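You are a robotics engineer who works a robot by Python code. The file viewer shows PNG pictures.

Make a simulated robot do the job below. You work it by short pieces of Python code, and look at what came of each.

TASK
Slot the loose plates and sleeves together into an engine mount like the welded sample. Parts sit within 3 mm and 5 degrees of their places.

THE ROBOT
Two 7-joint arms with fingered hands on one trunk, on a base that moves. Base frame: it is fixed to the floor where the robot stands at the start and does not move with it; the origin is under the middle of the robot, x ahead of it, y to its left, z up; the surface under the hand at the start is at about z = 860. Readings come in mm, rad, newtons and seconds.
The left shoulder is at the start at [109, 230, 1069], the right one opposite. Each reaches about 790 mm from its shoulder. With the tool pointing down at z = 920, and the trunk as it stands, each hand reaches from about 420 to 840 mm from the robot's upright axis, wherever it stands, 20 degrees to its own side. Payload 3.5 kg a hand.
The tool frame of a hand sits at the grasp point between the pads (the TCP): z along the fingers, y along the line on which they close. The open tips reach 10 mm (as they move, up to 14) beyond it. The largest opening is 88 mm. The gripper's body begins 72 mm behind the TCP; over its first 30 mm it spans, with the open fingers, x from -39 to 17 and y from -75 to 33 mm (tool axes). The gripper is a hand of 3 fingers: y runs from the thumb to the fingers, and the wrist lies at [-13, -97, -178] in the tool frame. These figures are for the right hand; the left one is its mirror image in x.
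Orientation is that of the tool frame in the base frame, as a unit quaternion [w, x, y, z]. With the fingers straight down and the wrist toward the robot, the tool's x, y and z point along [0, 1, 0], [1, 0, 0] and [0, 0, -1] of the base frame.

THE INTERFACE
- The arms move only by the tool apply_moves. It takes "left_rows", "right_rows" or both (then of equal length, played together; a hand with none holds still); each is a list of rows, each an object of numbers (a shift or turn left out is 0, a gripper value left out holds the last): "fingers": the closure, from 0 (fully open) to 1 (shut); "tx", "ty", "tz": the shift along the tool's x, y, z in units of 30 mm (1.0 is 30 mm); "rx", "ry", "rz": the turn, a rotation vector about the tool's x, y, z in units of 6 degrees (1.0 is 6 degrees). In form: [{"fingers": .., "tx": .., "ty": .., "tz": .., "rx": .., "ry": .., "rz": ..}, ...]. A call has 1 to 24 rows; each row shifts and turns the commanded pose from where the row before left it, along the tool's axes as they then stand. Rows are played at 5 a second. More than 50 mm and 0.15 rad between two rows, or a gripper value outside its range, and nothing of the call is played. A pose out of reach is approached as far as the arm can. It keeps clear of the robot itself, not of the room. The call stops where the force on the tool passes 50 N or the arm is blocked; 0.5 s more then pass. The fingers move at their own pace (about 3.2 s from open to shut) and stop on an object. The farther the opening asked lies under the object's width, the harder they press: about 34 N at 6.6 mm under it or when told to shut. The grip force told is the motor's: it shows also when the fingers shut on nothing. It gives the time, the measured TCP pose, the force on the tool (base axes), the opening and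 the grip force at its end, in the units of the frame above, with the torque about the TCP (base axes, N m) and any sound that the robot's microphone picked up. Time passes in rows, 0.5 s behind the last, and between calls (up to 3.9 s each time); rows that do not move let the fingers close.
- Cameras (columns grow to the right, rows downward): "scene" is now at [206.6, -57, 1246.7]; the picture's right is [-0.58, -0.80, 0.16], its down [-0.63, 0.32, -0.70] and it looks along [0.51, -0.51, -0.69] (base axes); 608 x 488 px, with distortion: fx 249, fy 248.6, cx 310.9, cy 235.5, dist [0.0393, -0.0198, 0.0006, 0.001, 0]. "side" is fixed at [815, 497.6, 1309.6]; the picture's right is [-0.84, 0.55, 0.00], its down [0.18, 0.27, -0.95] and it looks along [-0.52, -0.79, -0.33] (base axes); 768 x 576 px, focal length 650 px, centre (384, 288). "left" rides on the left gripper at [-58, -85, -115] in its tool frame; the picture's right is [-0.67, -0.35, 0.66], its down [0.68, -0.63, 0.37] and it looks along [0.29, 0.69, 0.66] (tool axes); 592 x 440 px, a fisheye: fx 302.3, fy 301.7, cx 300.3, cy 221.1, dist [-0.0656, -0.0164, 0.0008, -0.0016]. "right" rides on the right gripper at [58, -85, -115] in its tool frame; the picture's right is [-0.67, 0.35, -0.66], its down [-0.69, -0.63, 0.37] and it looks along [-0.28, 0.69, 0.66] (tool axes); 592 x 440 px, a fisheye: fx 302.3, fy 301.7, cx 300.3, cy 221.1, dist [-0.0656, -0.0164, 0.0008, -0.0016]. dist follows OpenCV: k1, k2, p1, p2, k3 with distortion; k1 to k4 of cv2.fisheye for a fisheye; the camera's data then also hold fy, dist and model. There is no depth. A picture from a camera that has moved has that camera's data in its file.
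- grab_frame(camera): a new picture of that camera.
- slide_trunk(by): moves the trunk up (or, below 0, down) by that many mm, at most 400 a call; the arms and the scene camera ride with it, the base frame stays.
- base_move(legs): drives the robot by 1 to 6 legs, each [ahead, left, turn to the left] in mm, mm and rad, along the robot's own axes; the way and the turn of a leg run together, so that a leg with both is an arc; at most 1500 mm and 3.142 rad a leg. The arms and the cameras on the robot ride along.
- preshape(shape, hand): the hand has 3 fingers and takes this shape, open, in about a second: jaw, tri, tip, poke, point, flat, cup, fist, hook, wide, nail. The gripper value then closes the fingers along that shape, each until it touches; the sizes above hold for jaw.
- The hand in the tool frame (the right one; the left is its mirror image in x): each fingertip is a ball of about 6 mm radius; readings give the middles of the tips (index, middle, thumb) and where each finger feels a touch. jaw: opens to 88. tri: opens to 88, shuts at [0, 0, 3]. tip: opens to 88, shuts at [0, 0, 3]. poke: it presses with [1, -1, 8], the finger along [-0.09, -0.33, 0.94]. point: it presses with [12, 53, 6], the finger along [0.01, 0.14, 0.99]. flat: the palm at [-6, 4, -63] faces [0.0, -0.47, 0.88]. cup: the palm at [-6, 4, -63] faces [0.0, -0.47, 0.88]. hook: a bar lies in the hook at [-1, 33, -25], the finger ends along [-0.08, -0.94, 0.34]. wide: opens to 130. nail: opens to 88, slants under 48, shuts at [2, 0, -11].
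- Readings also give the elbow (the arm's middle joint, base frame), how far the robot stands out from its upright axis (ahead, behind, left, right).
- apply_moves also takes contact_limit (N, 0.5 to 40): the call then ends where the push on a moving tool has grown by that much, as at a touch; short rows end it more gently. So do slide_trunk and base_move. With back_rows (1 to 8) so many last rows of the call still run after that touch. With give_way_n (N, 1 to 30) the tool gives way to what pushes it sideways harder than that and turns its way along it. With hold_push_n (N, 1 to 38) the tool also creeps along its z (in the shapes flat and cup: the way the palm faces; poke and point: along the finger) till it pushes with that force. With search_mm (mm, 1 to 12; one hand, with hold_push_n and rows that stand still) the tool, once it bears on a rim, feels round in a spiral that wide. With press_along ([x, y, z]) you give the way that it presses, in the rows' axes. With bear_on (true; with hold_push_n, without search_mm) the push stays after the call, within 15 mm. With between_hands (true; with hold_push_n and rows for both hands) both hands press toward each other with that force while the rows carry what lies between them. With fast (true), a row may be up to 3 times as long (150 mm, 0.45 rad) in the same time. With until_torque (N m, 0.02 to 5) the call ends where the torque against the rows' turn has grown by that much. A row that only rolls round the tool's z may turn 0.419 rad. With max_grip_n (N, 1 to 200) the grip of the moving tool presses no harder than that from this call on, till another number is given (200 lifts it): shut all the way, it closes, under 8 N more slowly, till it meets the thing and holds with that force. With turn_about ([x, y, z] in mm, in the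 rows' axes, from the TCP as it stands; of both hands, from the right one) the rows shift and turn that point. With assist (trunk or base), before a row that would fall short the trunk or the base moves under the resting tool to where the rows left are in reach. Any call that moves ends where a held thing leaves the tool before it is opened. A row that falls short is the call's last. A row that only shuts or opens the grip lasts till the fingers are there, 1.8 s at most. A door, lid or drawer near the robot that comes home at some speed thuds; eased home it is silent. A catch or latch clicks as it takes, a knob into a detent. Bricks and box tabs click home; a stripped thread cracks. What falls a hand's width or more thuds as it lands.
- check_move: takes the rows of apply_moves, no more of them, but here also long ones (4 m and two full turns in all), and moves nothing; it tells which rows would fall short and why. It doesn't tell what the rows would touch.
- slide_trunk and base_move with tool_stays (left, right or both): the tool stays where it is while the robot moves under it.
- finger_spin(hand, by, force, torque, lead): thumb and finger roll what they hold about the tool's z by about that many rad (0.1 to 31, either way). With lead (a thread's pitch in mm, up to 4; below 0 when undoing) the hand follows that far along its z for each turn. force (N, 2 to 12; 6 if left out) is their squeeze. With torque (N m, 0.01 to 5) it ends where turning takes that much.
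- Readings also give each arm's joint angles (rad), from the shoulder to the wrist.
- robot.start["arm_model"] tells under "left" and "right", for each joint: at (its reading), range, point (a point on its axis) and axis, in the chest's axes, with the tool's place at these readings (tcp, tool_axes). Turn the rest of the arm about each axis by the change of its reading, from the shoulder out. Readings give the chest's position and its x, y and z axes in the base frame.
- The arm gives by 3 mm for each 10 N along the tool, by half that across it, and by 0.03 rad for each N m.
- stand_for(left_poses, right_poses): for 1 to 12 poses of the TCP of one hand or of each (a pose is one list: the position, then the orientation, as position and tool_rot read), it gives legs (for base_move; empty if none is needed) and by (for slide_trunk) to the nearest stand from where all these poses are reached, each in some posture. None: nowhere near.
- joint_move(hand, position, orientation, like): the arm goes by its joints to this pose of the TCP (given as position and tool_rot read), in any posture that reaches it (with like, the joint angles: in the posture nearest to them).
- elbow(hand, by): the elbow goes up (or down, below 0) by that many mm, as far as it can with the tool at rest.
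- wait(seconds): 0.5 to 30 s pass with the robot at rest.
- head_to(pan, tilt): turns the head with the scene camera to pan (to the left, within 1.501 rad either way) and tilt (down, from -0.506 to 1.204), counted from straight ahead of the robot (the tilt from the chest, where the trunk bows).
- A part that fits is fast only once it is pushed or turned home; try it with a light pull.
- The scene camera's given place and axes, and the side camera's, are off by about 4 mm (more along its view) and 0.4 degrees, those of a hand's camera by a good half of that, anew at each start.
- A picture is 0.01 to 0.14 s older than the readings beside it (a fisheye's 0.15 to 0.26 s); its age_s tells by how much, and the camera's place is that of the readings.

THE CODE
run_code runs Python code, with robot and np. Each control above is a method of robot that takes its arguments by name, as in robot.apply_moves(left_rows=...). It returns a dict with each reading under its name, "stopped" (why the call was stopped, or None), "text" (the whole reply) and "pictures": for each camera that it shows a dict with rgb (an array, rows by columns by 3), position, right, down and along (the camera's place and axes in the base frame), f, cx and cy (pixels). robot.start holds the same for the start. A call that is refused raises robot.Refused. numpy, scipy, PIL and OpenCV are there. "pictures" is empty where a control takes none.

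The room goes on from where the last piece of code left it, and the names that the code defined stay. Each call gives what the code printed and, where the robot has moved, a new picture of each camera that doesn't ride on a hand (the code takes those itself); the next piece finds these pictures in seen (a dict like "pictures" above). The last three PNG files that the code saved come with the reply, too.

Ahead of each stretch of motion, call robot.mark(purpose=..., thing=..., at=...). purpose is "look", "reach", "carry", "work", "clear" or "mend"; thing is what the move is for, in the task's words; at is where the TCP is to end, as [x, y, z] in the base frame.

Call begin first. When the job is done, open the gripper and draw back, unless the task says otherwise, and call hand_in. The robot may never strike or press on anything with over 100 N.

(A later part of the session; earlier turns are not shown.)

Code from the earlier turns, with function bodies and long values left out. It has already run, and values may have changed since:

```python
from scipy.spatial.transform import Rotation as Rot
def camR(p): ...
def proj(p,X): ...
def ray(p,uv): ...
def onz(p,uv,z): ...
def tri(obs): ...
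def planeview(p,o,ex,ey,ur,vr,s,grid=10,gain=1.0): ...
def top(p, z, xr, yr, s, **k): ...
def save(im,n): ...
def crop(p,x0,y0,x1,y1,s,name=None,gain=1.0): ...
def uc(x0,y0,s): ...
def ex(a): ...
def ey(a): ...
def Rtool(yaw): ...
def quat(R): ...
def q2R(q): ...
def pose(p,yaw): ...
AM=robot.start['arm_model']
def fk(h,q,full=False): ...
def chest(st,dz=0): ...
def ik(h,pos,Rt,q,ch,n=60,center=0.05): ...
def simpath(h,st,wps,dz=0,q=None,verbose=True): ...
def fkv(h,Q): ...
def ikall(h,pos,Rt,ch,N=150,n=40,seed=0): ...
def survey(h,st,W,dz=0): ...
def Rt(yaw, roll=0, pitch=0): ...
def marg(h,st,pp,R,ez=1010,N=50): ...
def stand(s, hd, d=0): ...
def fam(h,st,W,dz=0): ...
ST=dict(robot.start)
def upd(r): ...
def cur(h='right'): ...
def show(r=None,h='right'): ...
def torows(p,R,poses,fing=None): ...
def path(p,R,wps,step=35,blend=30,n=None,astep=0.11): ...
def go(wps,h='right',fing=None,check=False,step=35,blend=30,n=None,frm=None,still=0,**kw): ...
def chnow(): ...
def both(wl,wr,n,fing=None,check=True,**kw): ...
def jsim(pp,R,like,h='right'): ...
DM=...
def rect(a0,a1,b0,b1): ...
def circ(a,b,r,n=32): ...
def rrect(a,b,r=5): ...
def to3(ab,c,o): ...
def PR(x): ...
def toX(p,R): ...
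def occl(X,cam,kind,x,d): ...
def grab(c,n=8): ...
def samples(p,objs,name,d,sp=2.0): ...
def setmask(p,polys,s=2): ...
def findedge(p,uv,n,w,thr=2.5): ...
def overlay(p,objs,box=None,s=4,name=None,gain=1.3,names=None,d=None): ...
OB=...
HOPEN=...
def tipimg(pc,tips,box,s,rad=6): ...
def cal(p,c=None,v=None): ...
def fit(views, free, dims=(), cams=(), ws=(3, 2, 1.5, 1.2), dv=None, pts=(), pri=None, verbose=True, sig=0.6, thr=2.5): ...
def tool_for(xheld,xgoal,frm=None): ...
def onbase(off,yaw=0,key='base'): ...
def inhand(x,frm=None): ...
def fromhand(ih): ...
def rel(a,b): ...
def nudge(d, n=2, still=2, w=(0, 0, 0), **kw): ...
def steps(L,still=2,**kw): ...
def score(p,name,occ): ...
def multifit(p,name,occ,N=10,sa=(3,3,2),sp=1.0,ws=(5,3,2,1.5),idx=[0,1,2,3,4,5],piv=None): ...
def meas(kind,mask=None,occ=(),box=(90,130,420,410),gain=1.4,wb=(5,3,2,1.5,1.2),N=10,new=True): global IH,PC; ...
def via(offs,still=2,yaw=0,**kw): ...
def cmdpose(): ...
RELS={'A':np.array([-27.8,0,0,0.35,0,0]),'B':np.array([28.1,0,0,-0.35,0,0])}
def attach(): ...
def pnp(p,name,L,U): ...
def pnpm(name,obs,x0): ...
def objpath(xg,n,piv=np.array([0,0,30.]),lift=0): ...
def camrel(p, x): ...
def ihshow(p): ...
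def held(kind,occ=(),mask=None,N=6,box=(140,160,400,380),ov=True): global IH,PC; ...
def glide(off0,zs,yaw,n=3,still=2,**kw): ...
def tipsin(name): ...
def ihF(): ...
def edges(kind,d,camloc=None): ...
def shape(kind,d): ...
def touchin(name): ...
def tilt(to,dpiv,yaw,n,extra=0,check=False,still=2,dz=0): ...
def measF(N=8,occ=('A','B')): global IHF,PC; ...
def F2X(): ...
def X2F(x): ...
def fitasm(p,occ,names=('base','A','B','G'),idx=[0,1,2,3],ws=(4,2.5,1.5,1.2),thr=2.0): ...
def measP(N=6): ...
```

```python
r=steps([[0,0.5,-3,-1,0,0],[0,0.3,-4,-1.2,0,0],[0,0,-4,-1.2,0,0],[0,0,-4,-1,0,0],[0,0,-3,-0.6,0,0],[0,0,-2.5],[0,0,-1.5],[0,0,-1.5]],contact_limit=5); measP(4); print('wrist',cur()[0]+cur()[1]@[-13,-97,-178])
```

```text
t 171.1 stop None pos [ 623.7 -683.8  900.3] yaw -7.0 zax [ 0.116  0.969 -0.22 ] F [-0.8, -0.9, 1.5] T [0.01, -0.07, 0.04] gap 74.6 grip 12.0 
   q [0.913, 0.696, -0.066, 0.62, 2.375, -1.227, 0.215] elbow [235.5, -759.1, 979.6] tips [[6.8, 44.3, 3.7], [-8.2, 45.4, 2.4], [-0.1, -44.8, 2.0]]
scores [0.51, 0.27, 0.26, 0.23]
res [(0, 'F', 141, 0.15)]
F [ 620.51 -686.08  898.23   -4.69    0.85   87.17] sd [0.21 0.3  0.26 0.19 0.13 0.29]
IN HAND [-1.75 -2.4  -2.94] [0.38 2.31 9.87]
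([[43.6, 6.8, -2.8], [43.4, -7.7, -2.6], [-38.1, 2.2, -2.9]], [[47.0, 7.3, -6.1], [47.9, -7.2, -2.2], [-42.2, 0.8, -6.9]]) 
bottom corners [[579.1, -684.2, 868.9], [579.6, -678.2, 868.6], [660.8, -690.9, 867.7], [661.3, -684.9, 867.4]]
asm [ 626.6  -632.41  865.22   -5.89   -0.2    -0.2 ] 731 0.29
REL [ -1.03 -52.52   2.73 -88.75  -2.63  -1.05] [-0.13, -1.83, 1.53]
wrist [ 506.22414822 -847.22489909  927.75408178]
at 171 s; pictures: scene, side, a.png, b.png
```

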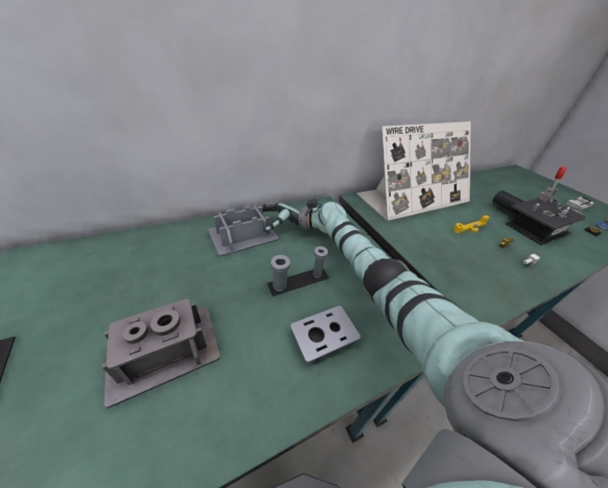

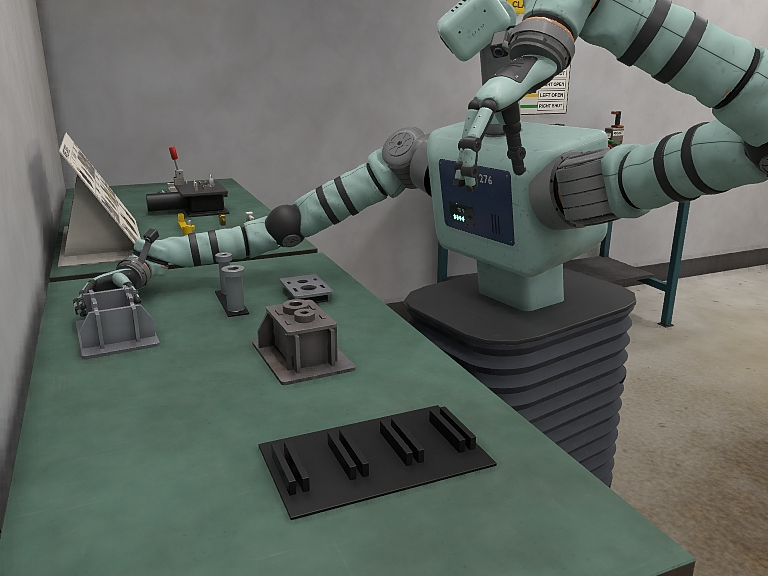

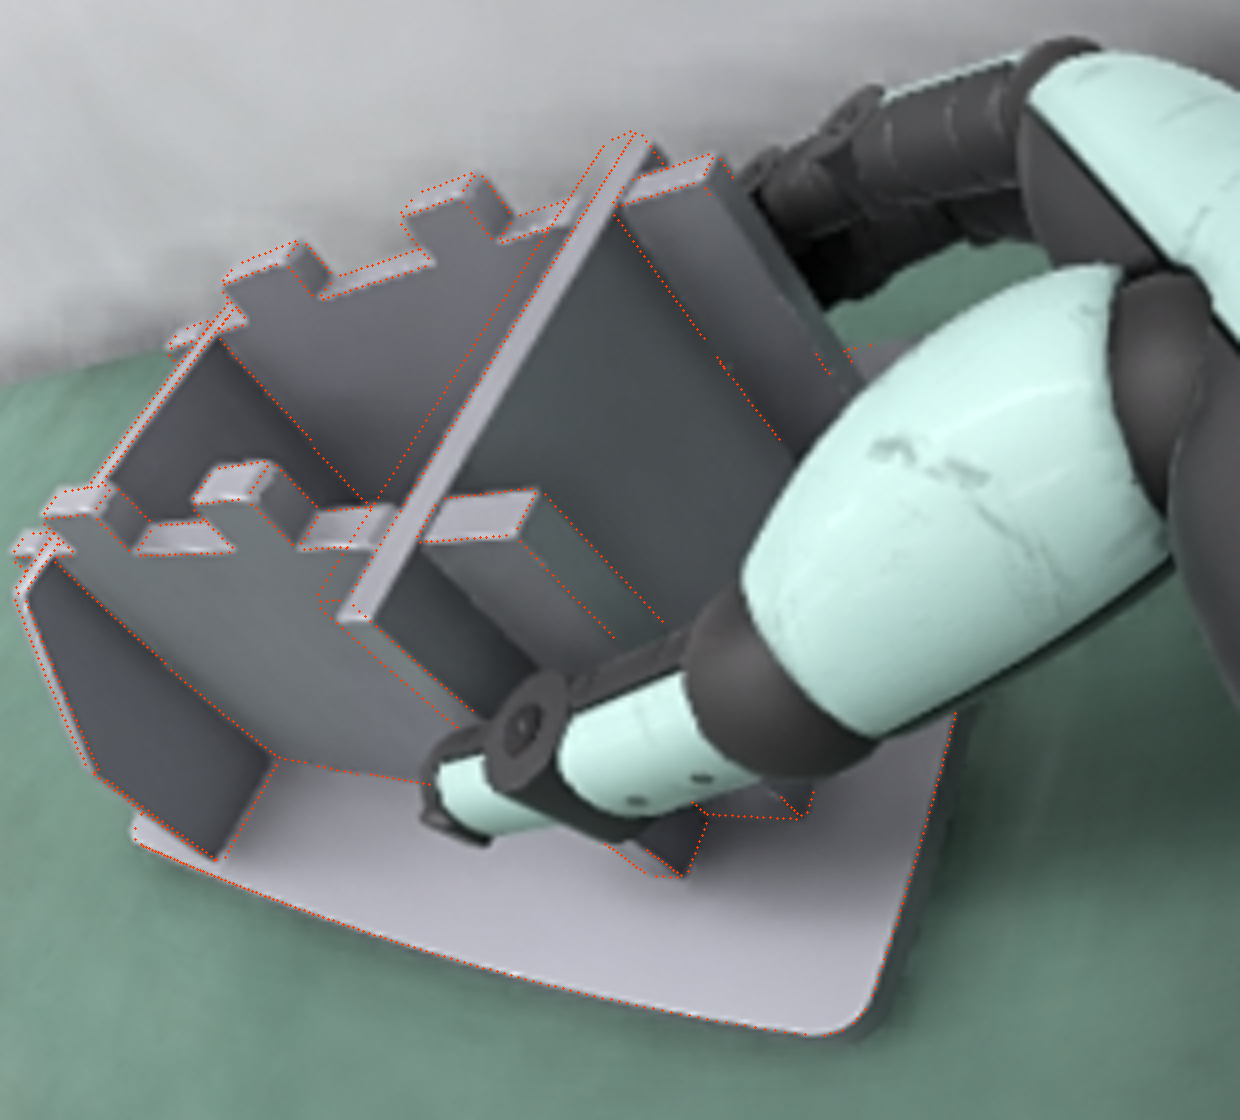

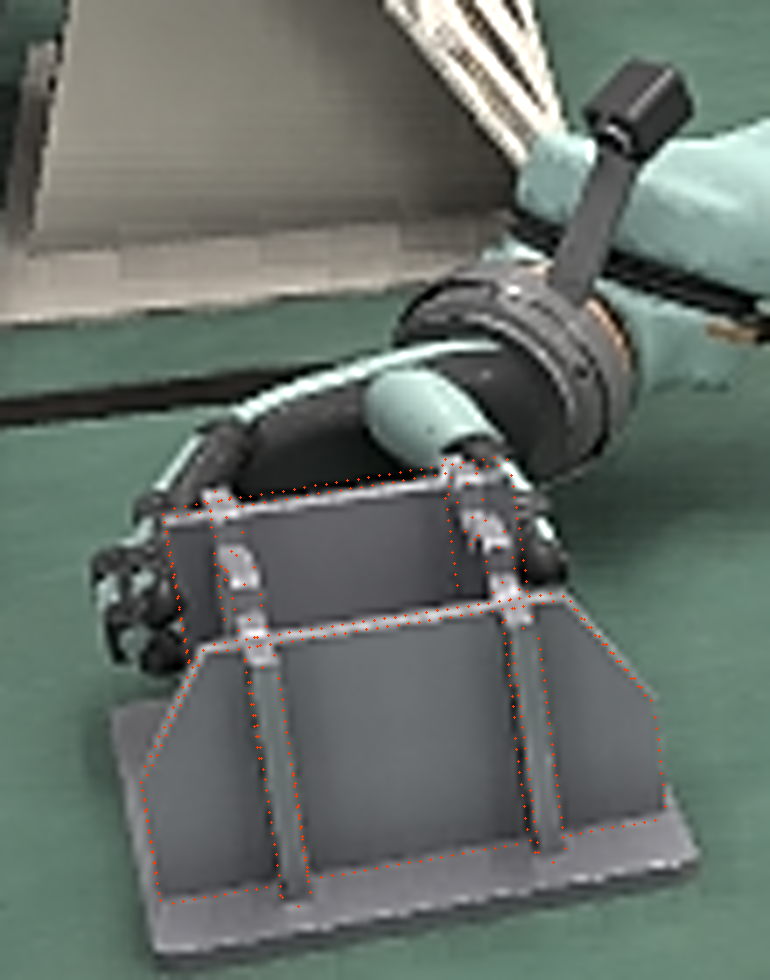

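```python
import inspect
ps=grab('scene'); pr=grab('right'); pd=grab('side')
save(crop(ps,0,0,608,488,2),'s.png'); save(crop(pr,0,0,592,440,2),'r.png'); save(crop(pd,0,0,768,576,1.5),'d.png')
print({k:v for k,v in ST.items() if k not in('pictures','text','arm_model')})
```

```text
{'stopped': None, 'time_s': 171.1, 'left_position': [357.1, 4.9, 1202.0], 'left_tool_rot': [0.001, 0.616, 0.788, -0.003], 'left_wrist_force': [-1.0, 0.2, -0.4], 'left_ft_torque': [0.0, -0.03, 0.0], 'left_finger_gap': 87.9, 'left_grip_force': 0.0, 'left_shape': 'jaw', 'left_fingertips': [[-4.8, 49.1, 2.2], [9.4, 49.9, 3.5], [0.2, -50.0, 1.2]], 'left_joint angles': [1.63, 1.838, -0.747, 1.986, 2.314, -1.993, 1.504], 'left_elbow': [56.4, 144.4, 1238.8], 'right_position': [623.7, -683.8, 900.3], 'right_tool_rot': [-0.417, 0.587, 0.515, 0.465], 'right_wrist_force': [-0.8, -0.9, 1.5], 'right_ft_torque': [0.01, -0.07, 0.04], 'right_finger_gap': 74.6, 'right_grip_force': 12.0, 'right_shape': 'jaw', 'right_fingertips': [[6.8, 44.3, 3.7], [-8.2, 45.4, 2.4], [-0.1, -44.8, 2.0]], 'right_joint angles': [0.913, 0.696, -0.066, 0.62, 2.375, -1.227, 0.215], 'right_elbow': [235.5, -759.1, 979.6], 'trunk travel left (down, up)': [-203.0, 252.0], 'robot x, y, heading': [-61.1, -370.9, 0.015], 'stands out': [742.0, 235.0, 585.0, 539.0], 'chest position': [-39.2, -371.1, 1125.5], 'chest axes': [[0.9854, 0.0134, -0.1696], [-0.0135, 0.9999, 0.0001], [0.1696, 0.0022, 0.9855]], 'head pan, tilt': [-0.649, 0.553], "left joints allow a turn about the tool's z of": [1.047, -0.873], "right joints allow a turn about the tool's z of": [1.047, -0.175], 'left_mean force': [0.05, 0.25, 0.0], 'right_mean force': [-0.13, -1.83, 1.53], 'right_touch': [[5.7, 41.1, 0.4], [-8.6, 40.9, 2.7], [0.7, -40.6, -2.0]], 'heard': 'thud', 'stopped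 in row 17 (right hand)': 'the held thing left the tool; the commanded pose is now the measured one', 'stopped in row 9 (right hand)': "the force on the tool changed by as much as was asked; the commanded pose now lies on the row's line, as far along as the tool got", 'stopped in row 4 (right hand)': 'the held thing left the tool; the commanded pose is now the measured one'}
at 171 s; pictures: s.png, r.png, d.png
```

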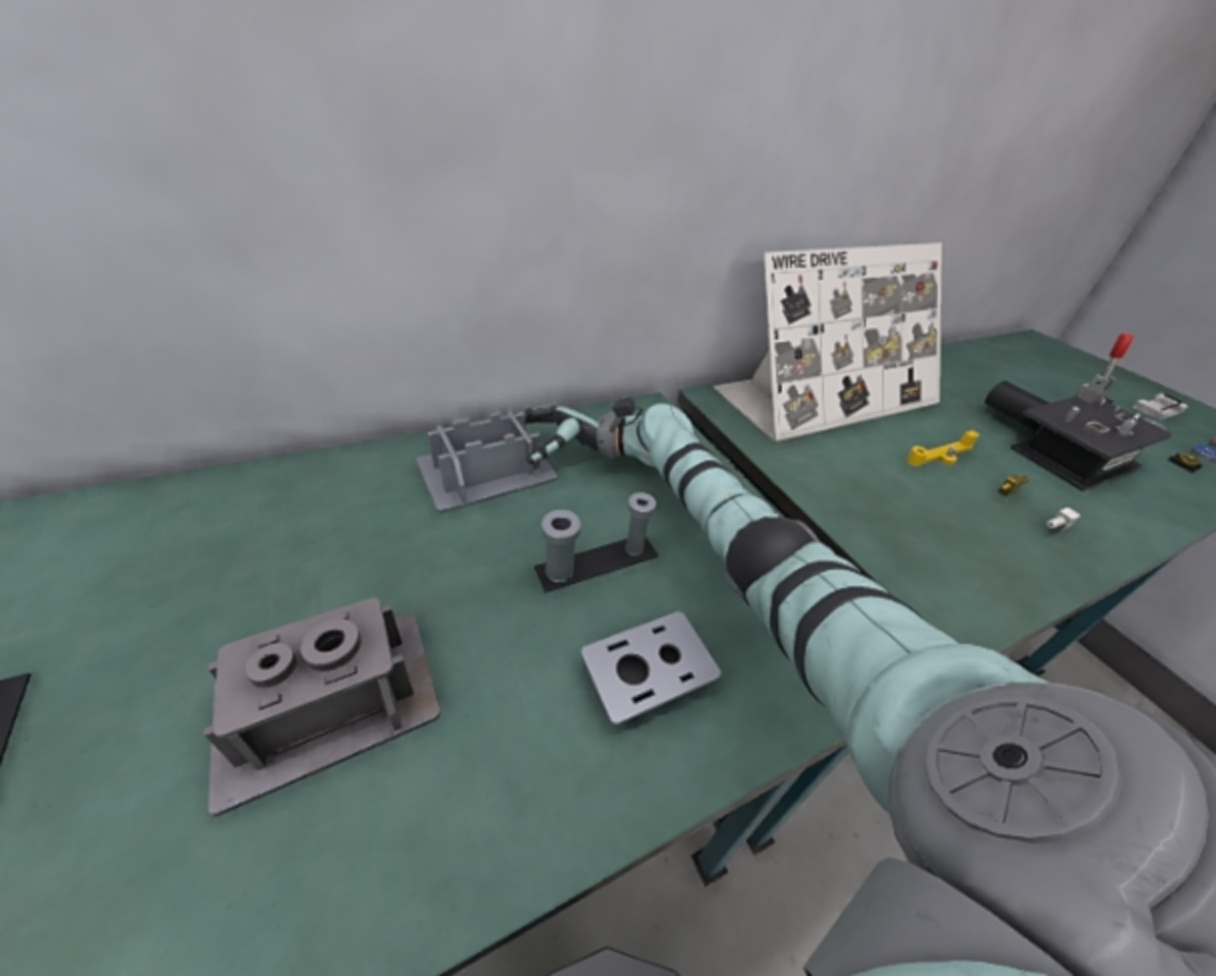

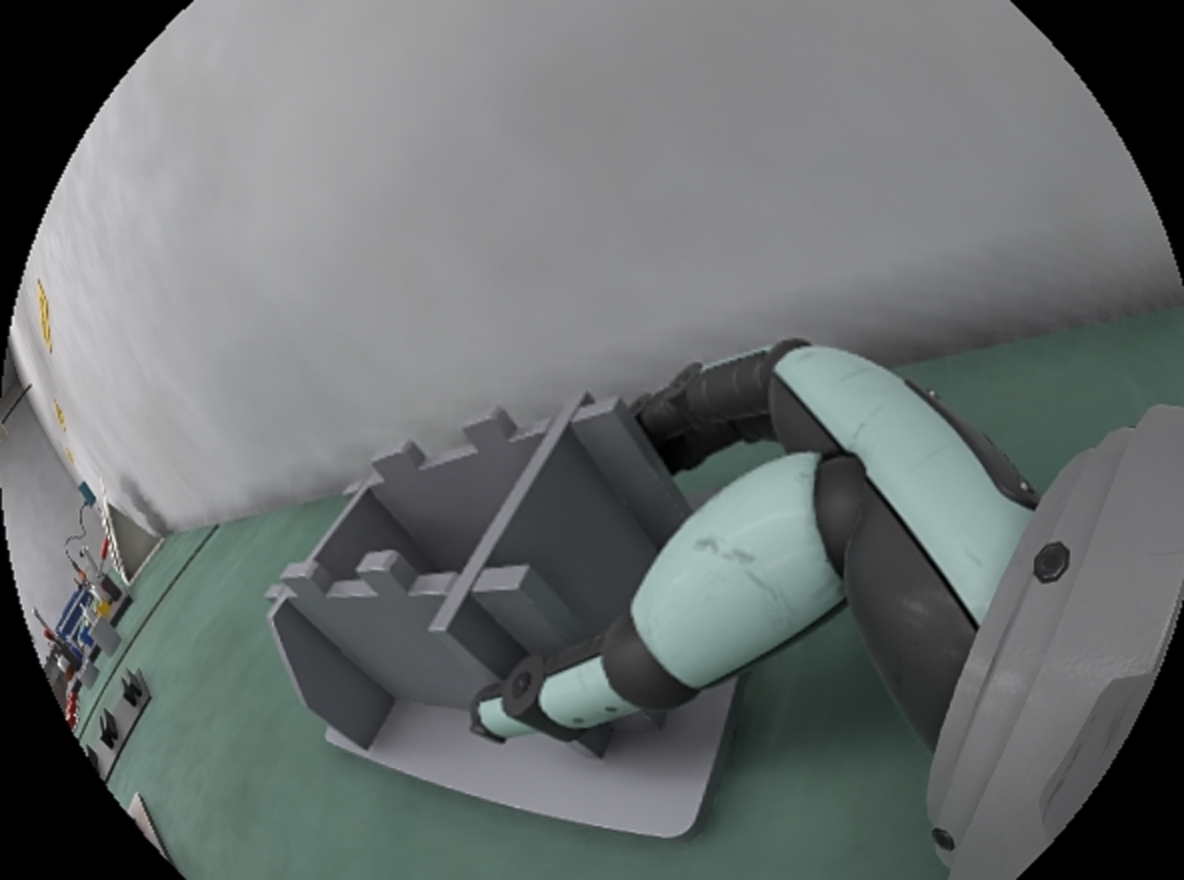

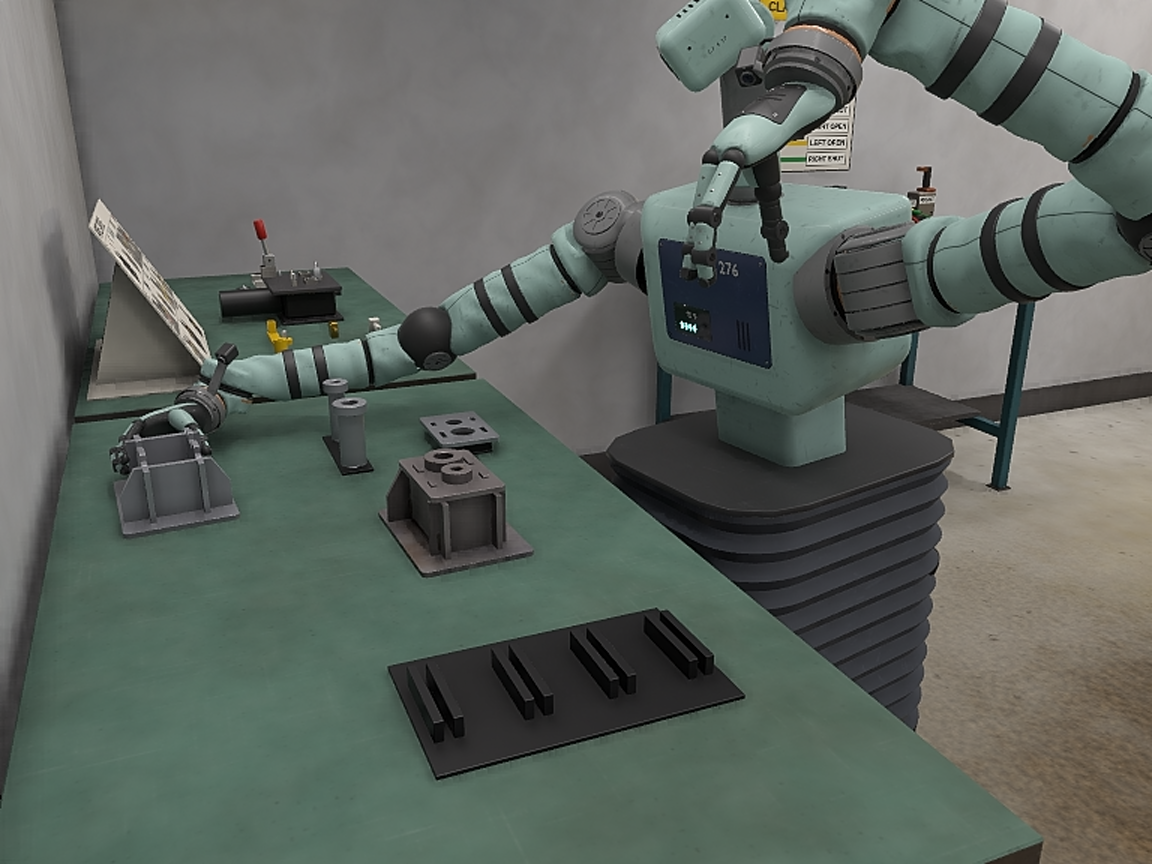

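```python
print(np.array(AM['right']['range']))
p,R,ax,pt=fk('right',ST['right_joint angles'],True); c,CR=chnow(); print((c+pt@CR.T).round())
print(DM)
print({k:(v[0],v[1].round(1)) for k,v in OB.items()})
def pose(p,R): return list(map(float,p))+list(map(float,quat(R)))
pk=np.array([256,-637,880.]); pl=np.array([627.3,-634,930.])
P4=[pose(pk,Rt(-10.4,-4,1)),pose(pk+[0,0,60],Rt(-10.4,-4,1)),pose(pl+[0,0,40],Rt(-6,-4,1)),pose(pl,Rt(-6,-4,1))]
print(robot.stand_for(right_poses=P4)['text'])
print(robot.stand_for(right_poses=P4[:2])['text'])
print(robot.stand_for(right_poses=P4[2:])['text'])
```

```text
[[-1.15192  2.96706]
 [-0.40143  2.56563]
 [-2.56563  2.56563]
 [ 0.03491  2.51327]
 [-2.86234  2.86234]
 [-2.86234  2.86234]
 [-3.00197  3.00197]]
[[  -0. -542. 1120.]
 [  17. -607. 1125.]
 [  76. -654. 1076.]
 [ 236. -757.  980.]
 [ 318. -796.  949.]
 [ 505. -846.  932.]
 [ 543. -807.  922.]]
{'t': 6.0, 'L': 68.0, 'H': 60.0, 'sy': 50.0, 'sw': 6.6, 'sd': 30.5, 'th': 9.0, 'tl0': 12.1, 'tl1': 33.9, 'ts0': -31.9, 'ts1': -18.1, 'bh': 5.8, 'bs0': 20.1, 'bs1': 35.9, 'bl0': -37.9, 'bl1': -10.1, 'bx': 60.0, 'by': 85.0, 'bt': 6.0, 'sx': 28.0, 'bw': 6.466659046388778, 'ks0': 19.73572794742496, 'ks1': 36.19936611554935, 'kl0': -38.35972232254148, 'kl1': -9.727648249274095, 'hb': 20.0, 'rb': 16.39401286360972, 'hs': -22.0, 'rs': 11.357613845233715, 'ch': 60.0, 'cw': 40.9, 'gw': 56.79690615049159, 'gt': 39.750817249784525, 'gh': 29.966999939041393, 'cd': 30.5, 'csw': 6.7, 'tx': 40.0, 'ty': 60.0, 'tw': 6.2039574025040345, 'tc': 0.44946453929290053, 'tt': 6.0, 'R1': 16.01540221400083, 'C1': 20.852864775241343, 'I1': 10.293437113943693, 'R2': 10.862793725560106, 'C2': 15.779491733458366, 'I2': 6.205177368501715, 'SL': 85.0, 'CH': 10.0}
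{'B': ('side', array([ 654.5, -635.3,  865.3,   -6.2,   -0.2,   -0.2])), 'A': ('side', array([ 598.9, -629.6,  865.1,   -5.5,   -0.2,   -0.2])), 'G': ('gusset', array([ 631.7, -582.7,  865. ,  -95.9,   -0.2,    0.2])), 'P': ('plain', array([345.6, -55.1, 864.5, -10.3,   0. ,   0. ])), 'base': ('base', array([ 626.6, -632.4,  865.2,   -5.9,   -0.2,   -0.2])), 'top': ('top', array([ 255.9, -635.7,  882.4,  -10.4,    0. ,    0. ])), 'c1': ('col1', array([ 410.8, -623. ,  946.7,    0. ,    0. ,    0. ])), 'c2': ('col2', array([ 393.1, -721.8,  946.3,    0. ,    0. ,    0. ])), 't1': ('tub1', array([ 410.8, -623. ,  946.7,    0. ,    0. ,    0. ])), 't2': ('tub2', array([ 393.1, -721.8,  946.3,    0. ,    0. ,    0. ])), 'rA': ('rail', array([417.8, -68.5, 865. , -10.3,   0. ,   0. ])), 'rB': ('rail', array([555.3, -93.5, 865. , -10.3,   0. ,   0. ])), 'rG': ('rail', array([486.6, -81. , 865. , -10.3,   0. ,   0. ])), 'rP': ('rail', array([349. , -56.2, 865. , -10.3,   0. ,   0. ])), 'X': ('plain', array([ 620.2, -684.5,  868.1,  -94.6,   -2.8,   -0.9])), 'Y': ('base', array([ 627.9, -631.2,  866.3,   -5.9,   -0.2,   -0.2])), 'F': ('pfull', array([ 620.5, -686.1,  898.2,   -4.7,    0.9,   87.2]))}
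legs: [[150.0, 225.0, 0.0]]
by: 0.0
legs: [[-75.0, 0.0, 0.0]]
by: 0.0
legs: [[75.0, 0.0, 0.0]]
by: 0.0
at 171 s; pictures: scene, side
```

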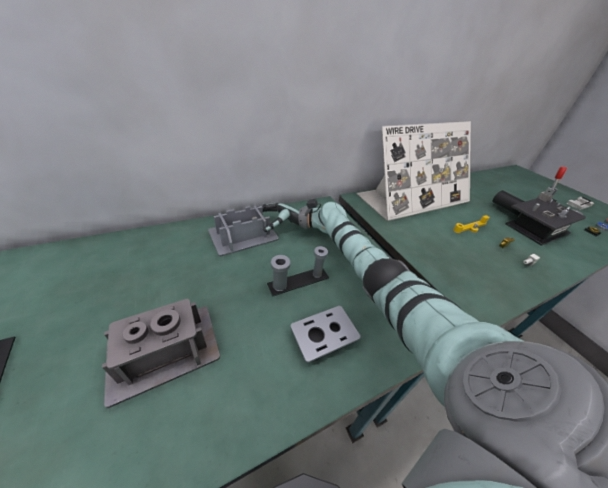

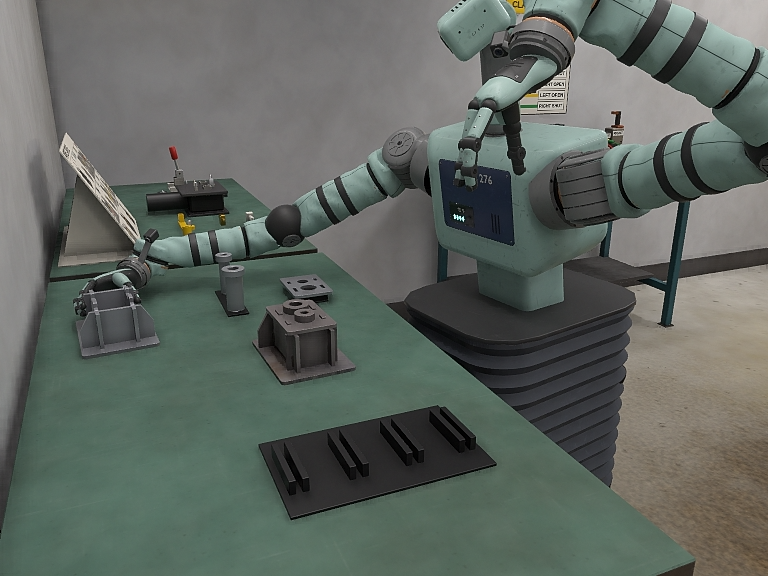

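```python
def chz(dz,bx=0,by=0,hd=0.0):
    k=min(dz,184)/70; bow=15.8-6*k
    Rz=Rot.from_euler('z',0.86+hd,degrees=True).as_matrix()
    c=np.array([52.8-30.7*k,0,1046.8+dz+8*k])
    return Rz@c+[-61.2+bx,-371.2+by,0],Rz@Rot.from_euler('y',bow,degrees=True).as_matrix()
def mg(ch,pp,R,ez=1010,N=60,full=False):
    Q,m,el=ikall('right',pp,R,ch,N=N,n=30)
    if len(Q)==0: return -1
    sel=(Q[:,5]<0)&(Q[:,4]>0)&(el[:,2]>ez)
    if not sel.any(): return -1
    i=np.argmax(np.where(sel,m,-9))
    return (m[i].round(2),Q[i].round(2),el[i].round()) if full else round(m[i],2)
T={'pk':(pk,Rt(-10.4,-4,1)),'pk+':(pk+[0,0,50],Rt(-10.4,-4,1)),'pl':(pl,Rt(-6,-4,1)),'s1':([411,-623,940],Rt(-10)),'s2':([393,-722,940],Rt(-10)),'s1p':([629,-612,1025],Rt(-6))}
print(list(T))
for dz in [0,70,120,170,220,270,320]:
    print('dz',dz,[mg(chz(dz),*v) for v in T.values()])
for bx in [-50,-100,-150]:
    print('bx',bx,[mg(chz(70,bx),*v) for v in T.values()])
for hd in [-30,-20,-10,10]:
    print('hd',hd,[mg(chz(70,0,0,hd),*v) for v in T.values()])
```

```text
['pk', 'pk+', 'pl', 's1', 's2', 's1p']
dz 0 [-1, -1, np.float64(0.67), np.float64(0.15), np.float64(0.23), np.float64(0.88)]
dz 70 [-1, -1, np.float64(1.23), np.float64(0.22), np.float64(0.26), np.float64(1.04)]
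dz 120 [-1, -1, np.float64(1.03), np.float64(0.35), np.float64(0.36), np.float64(1.06)]
dz 170 [np.float64(0.13), np.float64(0.0), np.float64(0.68), np.float64(0.5), np.float64(0.54), np.float64(0.84)]
dz 220 [np.float64(0.3), np.float64(0.15), np.float64(0.16), np.float64(0.64), np.float64(0.64), np.float64(0.68)]
dz 270 [np.float64(0.47), np.float64(0.3), -1, np.float64(0.76), np.float64(0.75), np.float64(0.51)]
dz 320 [np.float64(0.64), np.float64(0.47), -1, np.float64(0.9), np.float64(0.9), -1]
bx -50 [-1, -1, np.float64(0.84), np.float64(0.42), np.float64(0.45), np.float64(0.79)]
bx -100 [np.float64(0.06), np.float64(0.05), -1, np.float64(0.64), np.float64(0.64), -1]
bx -150 [np.float64(0.24), np.float64(0.2), -1, np.float64(0.88), np.float64(0.46), -1]
hd -30 [np.float64(0.15), np.float64(0.11), -1, np.float64(0.75), np.float64(0.73), -1]
hd -20 [np.float64(0.0), np.float64(0.0), np.float64(0.28), np.float64(0.56), np.float64(0.54), -1]
hd -10 [-1, -1, np.float64(0.93), np.float64(0.38), np.float64(0.38), np.float64(0.88)]
hd 10 [-1, -1, np.float64(1.02), np.float64(0.19), np.float64(0.15), np.float64(0.84)]
at 171 s; pictures: none, as the robot has not moved
```

```python
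p,R=cur()
tg=p-22*ey(-6)+[0,0,14]
robot.mark(purpose='clear',thing='plain cross plate',at=[float(v) for v in tg+[0,0,125]])
rows=[dict(fingers=0.0)]+torows(p,R,path(p,R,[(tg,R)],n=3))
print(robot.check_move(right_rows=rows)['text'][:300])
r=upd(robot.apply_moves(right_rows=rows)); show()
if r['stopped'] is None:
    pr0=grab('right')
    r=upd(robot.slide_trunk(by=125)); show(); print(r['text'])
pr=grab('right'); save(crop(pr0,0,0,592,440,2),'r0.png'); save(crop(pr,0,0,592,440,2),'r.png')
```

```text
every row is in reach
right fingertips at the last pose, as now bent (base frame): [[666.0, -707.0, 918.0], [666.0, -710.0, 903.0], [577.0, -698.0, 913.0]]
t 174.1 stop None pos [ 622.5 -706.2  913. ] yaw -7.0 zax [ 0.115  0.968 -0.221] F [-0.9, -0.3, 0.3] T [0.02, -0.02, 0.02] gap 88.0 grip 0.1 
   q [0.935, 0.735, -0.051, 0.579, 2.396, -1.29, 0.239] elbow [237.4, -768.1, 990.5] tips [[5.0, 50.0, 2.8], [-10.3, 50.5, 2.5], [-0.2, -49.7, 0.5]]
t 176.2 stop None pos [ 611.8 -704.6 1093.3] yaw -7.0 zax [ 0.134  0.968 -0.212] F [0.0, -0.1, -0.3] T [0.02, 0.03, -0.01] gap 88.0 grip 0.0 
   q [1.126, 0.658, 0.309, 0.147, 2.08, -1.454, 0.087] elbow [244.9, -741.3, 1193.3] tips [[5.0, 50.0, 2.8], [-10.3, 50.5, 2.5], [-0.2, -49.7, 0.5]]
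time_s: 176.2
left_position: [358.3, 6.0, 1327.0]
left_tool_rot: [0.003, 0.616, 0.788, -0.002]
left_wrist_force: [-0.6, 0.2, -0.8]
left_ft_torque: [0.0, 0.0, -0.01]
left_finger_gap: 87.9
left_grip_force: 0.0
left_shape: jaw
left_fingertips: [[-4.8, 49.1, 2.2], [9.4, 49.9, 3.5], [0.2, -50.0, 1.2]]
left_joint angles: [1.464, 1.681, -0.74, 1.894, 2.208, -1.988, 1.487]
left_elbow: [57.0, 140.2, 1366.2]
right_position: [611.8, -704.6, 1093.3]
right_tool_rot: [-0.396, 0.569, 0.531, 0.487]
right_wrist_force: [0.0, -0.1, -0.3]
right_ft_torque: [0.02, 0.03, -0.01]
right_finger_gap: 88.0
right_grip_force: 0.0
right_shape: jaw
right_fingertips: [[5.0, 50.0, 2.8], [-10.3, 50.5, 2.5], [-0.2, -49.7, 0.5]]
right_joint angles: [1.126, 0.658, 0.309, 0.147, 2.08, -1.454, 0.087]
right_elbow: [244.9, -741.3, 1193.3]
trunk travel left (down, up): [-328.0, 127.0]
robot x, y, heading: [-61.1, -370.9, 0.015]
stands out: [733.0, 235.0, 578.0, 561.0]
chest position: [-76.6, -372.6, 1254.6]
chest axes: [[0.9988, 0.0136, -0.0462], [-0.0136, 0.9999, 0.0001], [0.0462, 0.0006, 0.9989]]
head pan, tilt: [-0.649, 0.553]
the right hand was carried 10.0 mm aside
at 176 s; pictures: scene, side, r0.png, r.png
```

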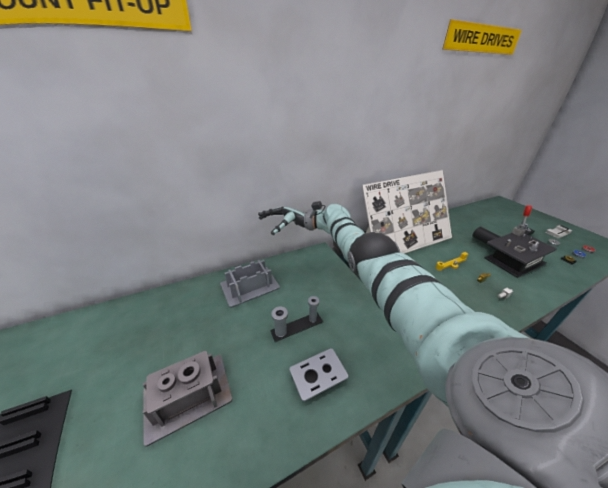

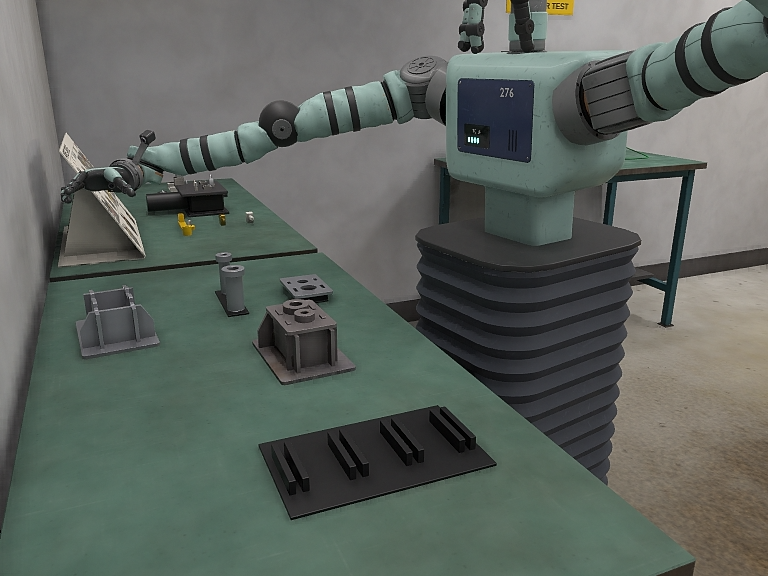

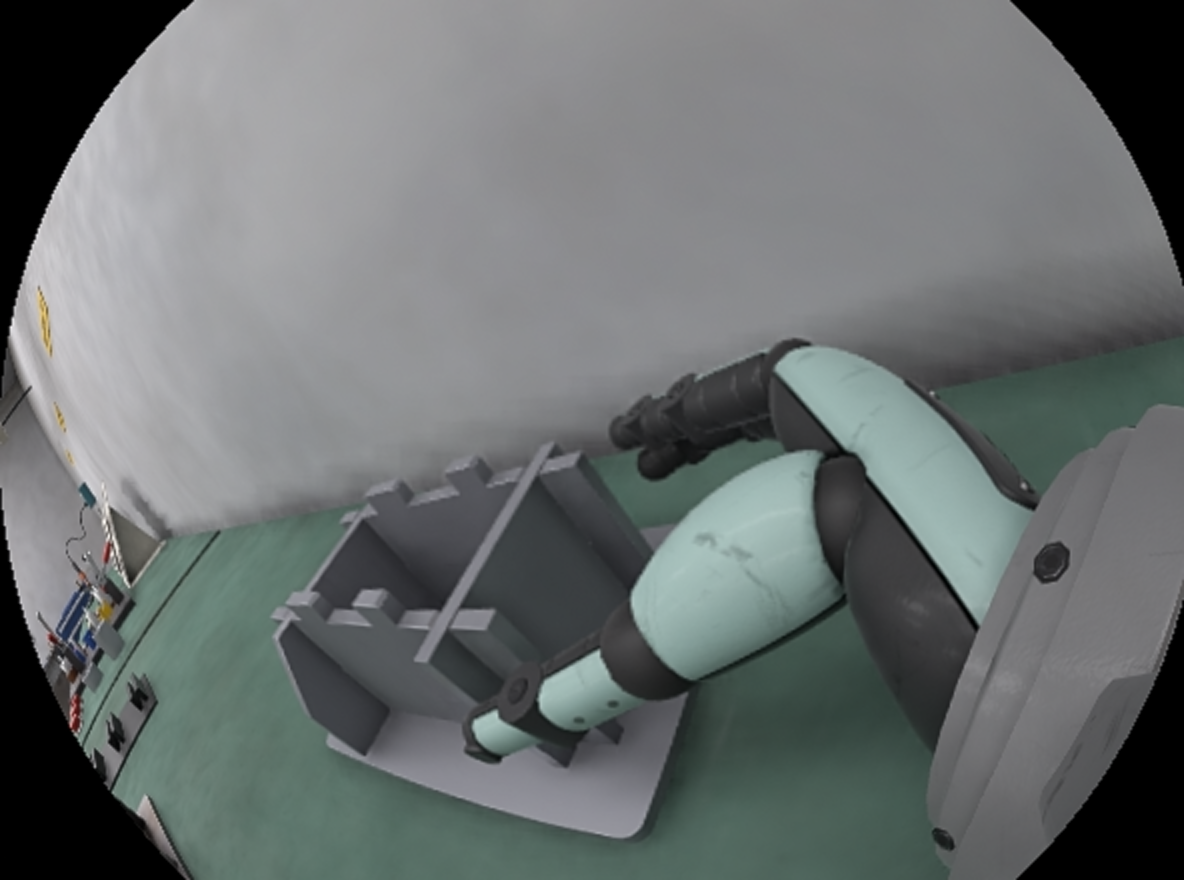

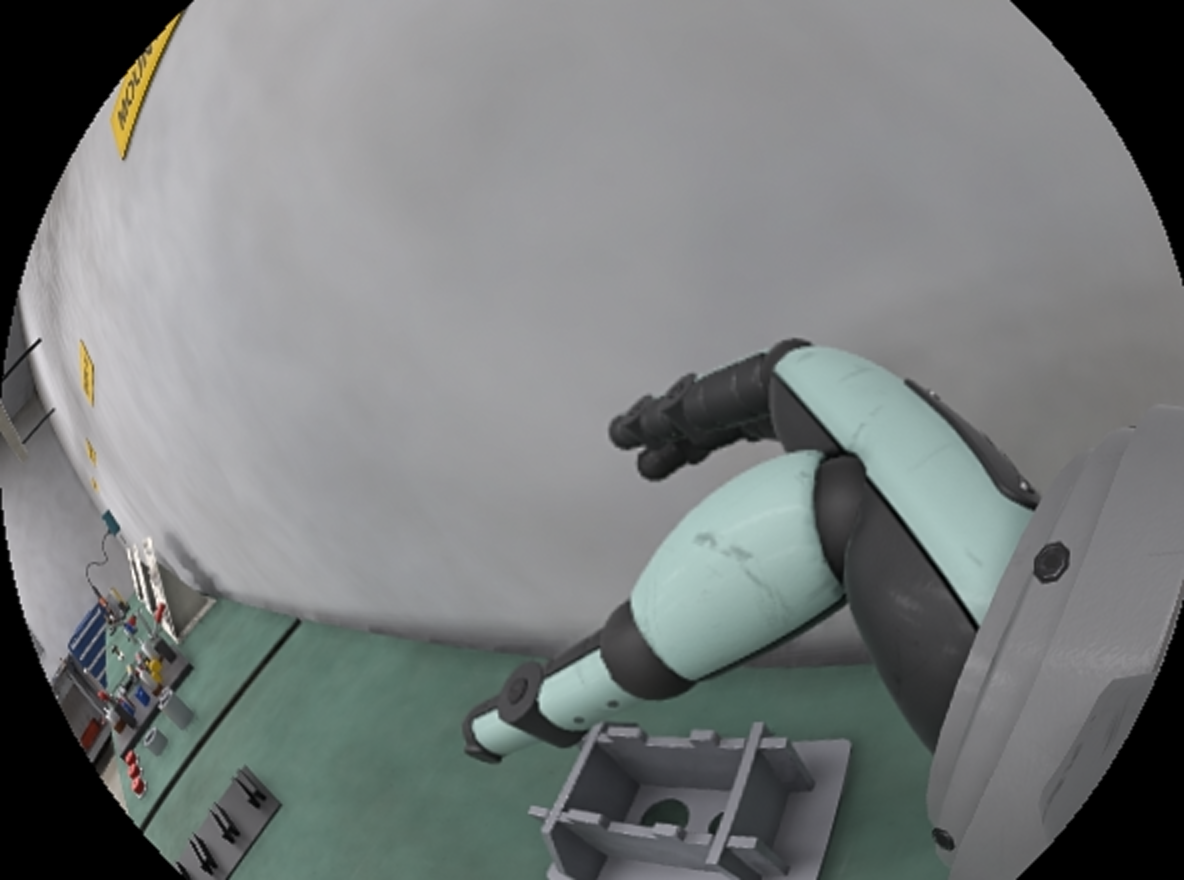

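```python
RELS['P']=np.array([0,-50,0,-90,0,0.]); attach(); print(RELS)
b0=OB['base'][1].copy()
setmask(pr0,[HOPEN])
fitasm(pr0,[],names=('base','A','B','G','P'))
N5=('base','A','B','G','P')
overlay(pr0,{k:OB[k] for k in N5},s=5,name='o.png')
print([mg(chnow(),*v,full=True) for v in T.values()])
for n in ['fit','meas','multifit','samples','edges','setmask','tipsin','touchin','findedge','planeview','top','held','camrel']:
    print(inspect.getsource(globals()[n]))
```

```text
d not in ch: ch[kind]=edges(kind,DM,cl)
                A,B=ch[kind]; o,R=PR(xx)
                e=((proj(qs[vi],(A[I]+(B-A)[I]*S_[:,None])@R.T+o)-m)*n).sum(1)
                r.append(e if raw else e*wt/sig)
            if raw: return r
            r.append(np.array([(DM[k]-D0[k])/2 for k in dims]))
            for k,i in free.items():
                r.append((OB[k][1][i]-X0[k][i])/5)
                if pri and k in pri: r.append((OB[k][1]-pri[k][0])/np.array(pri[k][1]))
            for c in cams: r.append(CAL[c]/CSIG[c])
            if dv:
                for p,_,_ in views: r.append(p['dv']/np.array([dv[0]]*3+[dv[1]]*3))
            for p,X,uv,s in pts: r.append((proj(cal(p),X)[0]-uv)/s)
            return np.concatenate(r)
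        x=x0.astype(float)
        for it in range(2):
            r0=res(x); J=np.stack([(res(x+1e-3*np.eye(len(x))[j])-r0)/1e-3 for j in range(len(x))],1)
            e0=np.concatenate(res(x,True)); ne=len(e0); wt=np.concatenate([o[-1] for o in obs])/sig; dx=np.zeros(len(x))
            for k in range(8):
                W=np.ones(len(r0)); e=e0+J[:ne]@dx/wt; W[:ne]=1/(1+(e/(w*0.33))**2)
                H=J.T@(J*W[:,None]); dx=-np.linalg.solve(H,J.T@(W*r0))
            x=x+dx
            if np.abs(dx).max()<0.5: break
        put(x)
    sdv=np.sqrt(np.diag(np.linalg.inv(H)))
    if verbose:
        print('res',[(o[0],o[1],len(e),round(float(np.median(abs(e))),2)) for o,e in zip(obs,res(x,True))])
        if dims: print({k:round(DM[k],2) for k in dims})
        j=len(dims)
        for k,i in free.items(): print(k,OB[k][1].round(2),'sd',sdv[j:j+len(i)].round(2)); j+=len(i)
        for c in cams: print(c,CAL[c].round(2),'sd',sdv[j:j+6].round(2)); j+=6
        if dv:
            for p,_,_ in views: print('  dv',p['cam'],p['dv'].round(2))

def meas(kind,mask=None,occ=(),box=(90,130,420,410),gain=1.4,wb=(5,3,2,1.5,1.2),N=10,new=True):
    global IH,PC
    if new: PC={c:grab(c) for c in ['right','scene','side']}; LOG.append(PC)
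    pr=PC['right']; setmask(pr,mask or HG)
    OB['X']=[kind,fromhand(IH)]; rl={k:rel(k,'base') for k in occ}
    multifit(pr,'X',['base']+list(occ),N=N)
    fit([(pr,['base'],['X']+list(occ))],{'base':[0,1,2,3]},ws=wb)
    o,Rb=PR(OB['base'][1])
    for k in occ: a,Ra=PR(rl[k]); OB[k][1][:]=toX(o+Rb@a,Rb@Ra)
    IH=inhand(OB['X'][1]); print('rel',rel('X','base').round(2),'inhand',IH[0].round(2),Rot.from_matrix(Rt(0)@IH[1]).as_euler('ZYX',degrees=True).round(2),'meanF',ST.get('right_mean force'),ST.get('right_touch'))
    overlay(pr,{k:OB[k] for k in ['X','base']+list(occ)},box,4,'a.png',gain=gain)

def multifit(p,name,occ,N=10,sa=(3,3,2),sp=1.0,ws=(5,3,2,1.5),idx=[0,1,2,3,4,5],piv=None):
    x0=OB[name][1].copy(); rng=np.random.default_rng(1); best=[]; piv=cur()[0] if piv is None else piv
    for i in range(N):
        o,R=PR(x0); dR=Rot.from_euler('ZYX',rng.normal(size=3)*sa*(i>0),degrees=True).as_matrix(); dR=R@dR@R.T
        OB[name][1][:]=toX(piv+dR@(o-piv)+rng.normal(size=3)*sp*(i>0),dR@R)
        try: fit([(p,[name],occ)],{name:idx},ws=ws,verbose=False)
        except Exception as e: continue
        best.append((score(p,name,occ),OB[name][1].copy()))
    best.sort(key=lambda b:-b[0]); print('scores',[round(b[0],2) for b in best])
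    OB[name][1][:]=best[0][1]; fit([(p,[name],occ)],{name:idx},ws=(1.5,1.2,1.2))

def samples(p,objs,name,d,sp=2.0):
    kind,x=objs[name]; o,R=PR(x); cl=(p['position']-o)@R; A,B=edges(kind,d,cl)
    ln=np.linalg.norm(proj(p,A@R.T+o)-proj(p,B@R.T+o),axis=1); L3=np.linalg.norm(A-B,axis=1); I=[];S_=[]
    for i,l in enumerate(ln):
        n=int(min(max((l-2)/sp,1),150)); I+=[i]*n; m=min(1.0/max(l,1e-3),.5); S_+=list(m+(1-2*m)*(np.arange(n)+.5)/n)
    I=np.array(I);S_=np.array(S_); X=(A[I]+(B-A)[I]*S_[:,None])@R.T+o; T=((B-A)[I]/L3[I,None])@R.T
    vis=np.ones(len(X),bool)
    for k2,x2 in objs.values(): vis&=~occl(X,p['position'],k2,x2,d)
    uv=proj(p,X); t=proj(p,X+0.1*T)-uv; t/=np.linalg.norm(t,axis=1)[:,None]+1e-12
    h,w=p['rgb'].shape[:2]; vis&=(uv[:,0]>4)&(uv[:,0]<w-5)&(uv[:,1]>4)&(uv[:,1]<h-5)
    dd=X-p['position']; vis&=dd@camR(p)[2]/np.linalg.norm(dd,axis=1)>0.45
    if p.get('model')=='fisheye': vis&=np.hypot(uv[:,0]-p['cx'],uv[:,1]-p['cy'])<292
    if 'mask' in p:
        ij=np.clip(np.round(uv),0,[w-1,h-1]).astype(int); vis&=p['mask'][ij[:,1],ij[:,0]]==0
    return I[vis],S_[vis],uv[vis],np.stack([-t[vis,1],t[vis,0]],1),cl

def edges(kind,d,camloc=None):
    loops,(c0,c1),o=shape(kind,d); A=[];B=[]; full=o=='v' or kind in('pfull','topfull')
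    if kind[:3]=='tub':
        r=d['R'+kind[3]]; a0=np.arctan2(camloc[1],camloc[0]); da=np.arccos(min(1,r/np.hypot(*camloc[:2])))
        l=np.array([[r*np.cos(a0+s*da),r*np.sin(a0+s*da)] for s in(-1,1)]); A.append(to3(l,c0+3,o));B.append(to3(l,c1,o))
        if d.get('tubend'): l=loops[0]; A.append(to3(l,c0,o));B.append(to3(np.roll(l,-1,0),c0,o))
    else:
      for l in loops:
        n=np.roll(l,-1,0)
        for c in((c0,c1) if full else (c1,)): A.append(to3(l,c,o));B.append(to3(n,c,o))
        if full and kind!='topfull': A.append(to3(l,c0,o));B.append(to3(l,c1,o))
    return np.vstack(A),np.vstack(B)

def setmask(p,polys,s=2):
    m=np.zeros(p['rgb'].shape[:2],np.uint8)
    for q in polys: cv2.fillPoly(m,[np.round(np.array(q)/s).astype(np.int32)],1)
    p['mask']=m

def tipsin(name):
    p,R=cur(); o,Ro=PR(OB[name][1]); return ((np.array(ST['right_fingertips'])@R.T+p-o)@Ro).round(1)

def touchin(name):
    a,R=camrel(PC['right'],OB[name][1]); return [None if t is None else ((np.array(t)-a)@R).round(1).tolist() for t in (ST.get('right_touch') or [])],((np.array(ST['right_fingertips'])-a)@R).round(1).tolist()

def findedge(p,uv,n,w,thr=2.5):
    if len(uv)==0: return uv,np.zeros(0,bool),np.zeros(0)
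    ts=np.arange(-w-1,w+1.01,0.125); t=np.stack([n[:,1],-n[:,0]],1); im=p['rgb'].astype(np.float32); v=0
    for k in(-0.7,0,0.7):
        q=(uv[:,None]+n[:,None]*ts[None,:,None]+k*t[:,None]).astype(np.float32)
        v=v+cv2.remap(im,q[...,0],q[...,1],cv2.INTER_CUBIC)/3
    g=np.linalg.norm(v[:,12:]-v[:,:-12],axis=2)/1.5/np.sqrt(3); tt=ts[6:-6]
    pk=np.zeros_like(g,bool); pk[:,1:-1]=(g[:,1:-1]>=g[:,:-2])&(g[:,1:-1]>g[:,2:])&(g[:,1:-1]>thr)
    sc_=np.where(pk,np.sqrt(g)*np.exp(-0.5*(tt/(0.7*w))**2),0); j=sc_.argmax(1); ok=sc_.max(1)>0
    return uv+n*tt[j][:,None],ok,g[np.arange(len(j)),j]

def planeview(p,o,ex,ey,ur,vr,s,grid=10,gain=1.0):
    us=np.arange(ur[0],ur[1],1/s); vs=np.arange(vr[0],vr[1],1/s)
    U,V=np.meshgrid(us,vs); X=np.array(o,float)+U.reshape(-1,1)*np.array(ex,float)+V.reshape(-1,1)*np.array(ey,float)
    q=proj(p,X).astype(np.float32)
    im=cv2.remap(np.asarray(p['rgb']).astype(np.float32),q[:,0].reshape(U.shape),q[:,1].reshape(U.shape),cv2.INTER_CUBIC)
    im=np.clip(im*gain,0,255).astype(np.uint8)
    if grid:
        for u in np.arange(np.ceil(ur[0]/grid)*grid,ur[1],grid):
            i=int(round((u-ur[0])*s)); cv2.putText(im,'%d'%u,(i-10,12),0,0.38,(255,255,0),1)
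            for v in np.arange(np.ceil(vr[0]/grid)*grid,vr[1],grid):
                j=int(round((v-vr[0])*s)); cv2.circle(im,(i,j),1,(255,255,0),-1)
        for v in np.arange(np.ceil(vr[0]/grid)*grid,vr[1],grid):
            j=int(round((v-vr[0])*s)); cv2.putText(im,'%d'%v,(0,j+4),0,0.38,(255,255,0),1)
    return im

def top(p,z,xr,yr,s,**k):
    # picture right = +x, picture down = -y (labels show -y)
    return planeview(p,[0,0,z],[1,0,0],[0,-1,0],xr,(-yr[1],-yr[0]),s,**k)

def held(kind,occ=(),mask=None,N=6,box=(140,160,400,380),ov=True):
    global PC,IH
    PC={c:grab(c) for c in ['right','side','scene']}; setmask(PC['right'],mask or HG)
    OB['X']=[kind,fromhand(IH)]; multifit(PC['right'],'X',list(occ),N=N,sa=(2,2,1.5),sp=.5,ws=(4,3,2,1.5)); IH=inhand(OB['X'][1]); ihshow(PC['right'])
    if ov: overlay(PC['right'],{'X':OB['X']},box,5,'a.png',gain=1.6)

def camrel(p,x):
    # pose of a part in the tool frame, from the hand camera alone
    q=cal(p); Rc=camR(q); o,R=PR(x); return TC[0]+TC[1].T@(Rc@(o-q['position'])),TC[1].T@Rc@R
at 176 s; pictures: o.png
```

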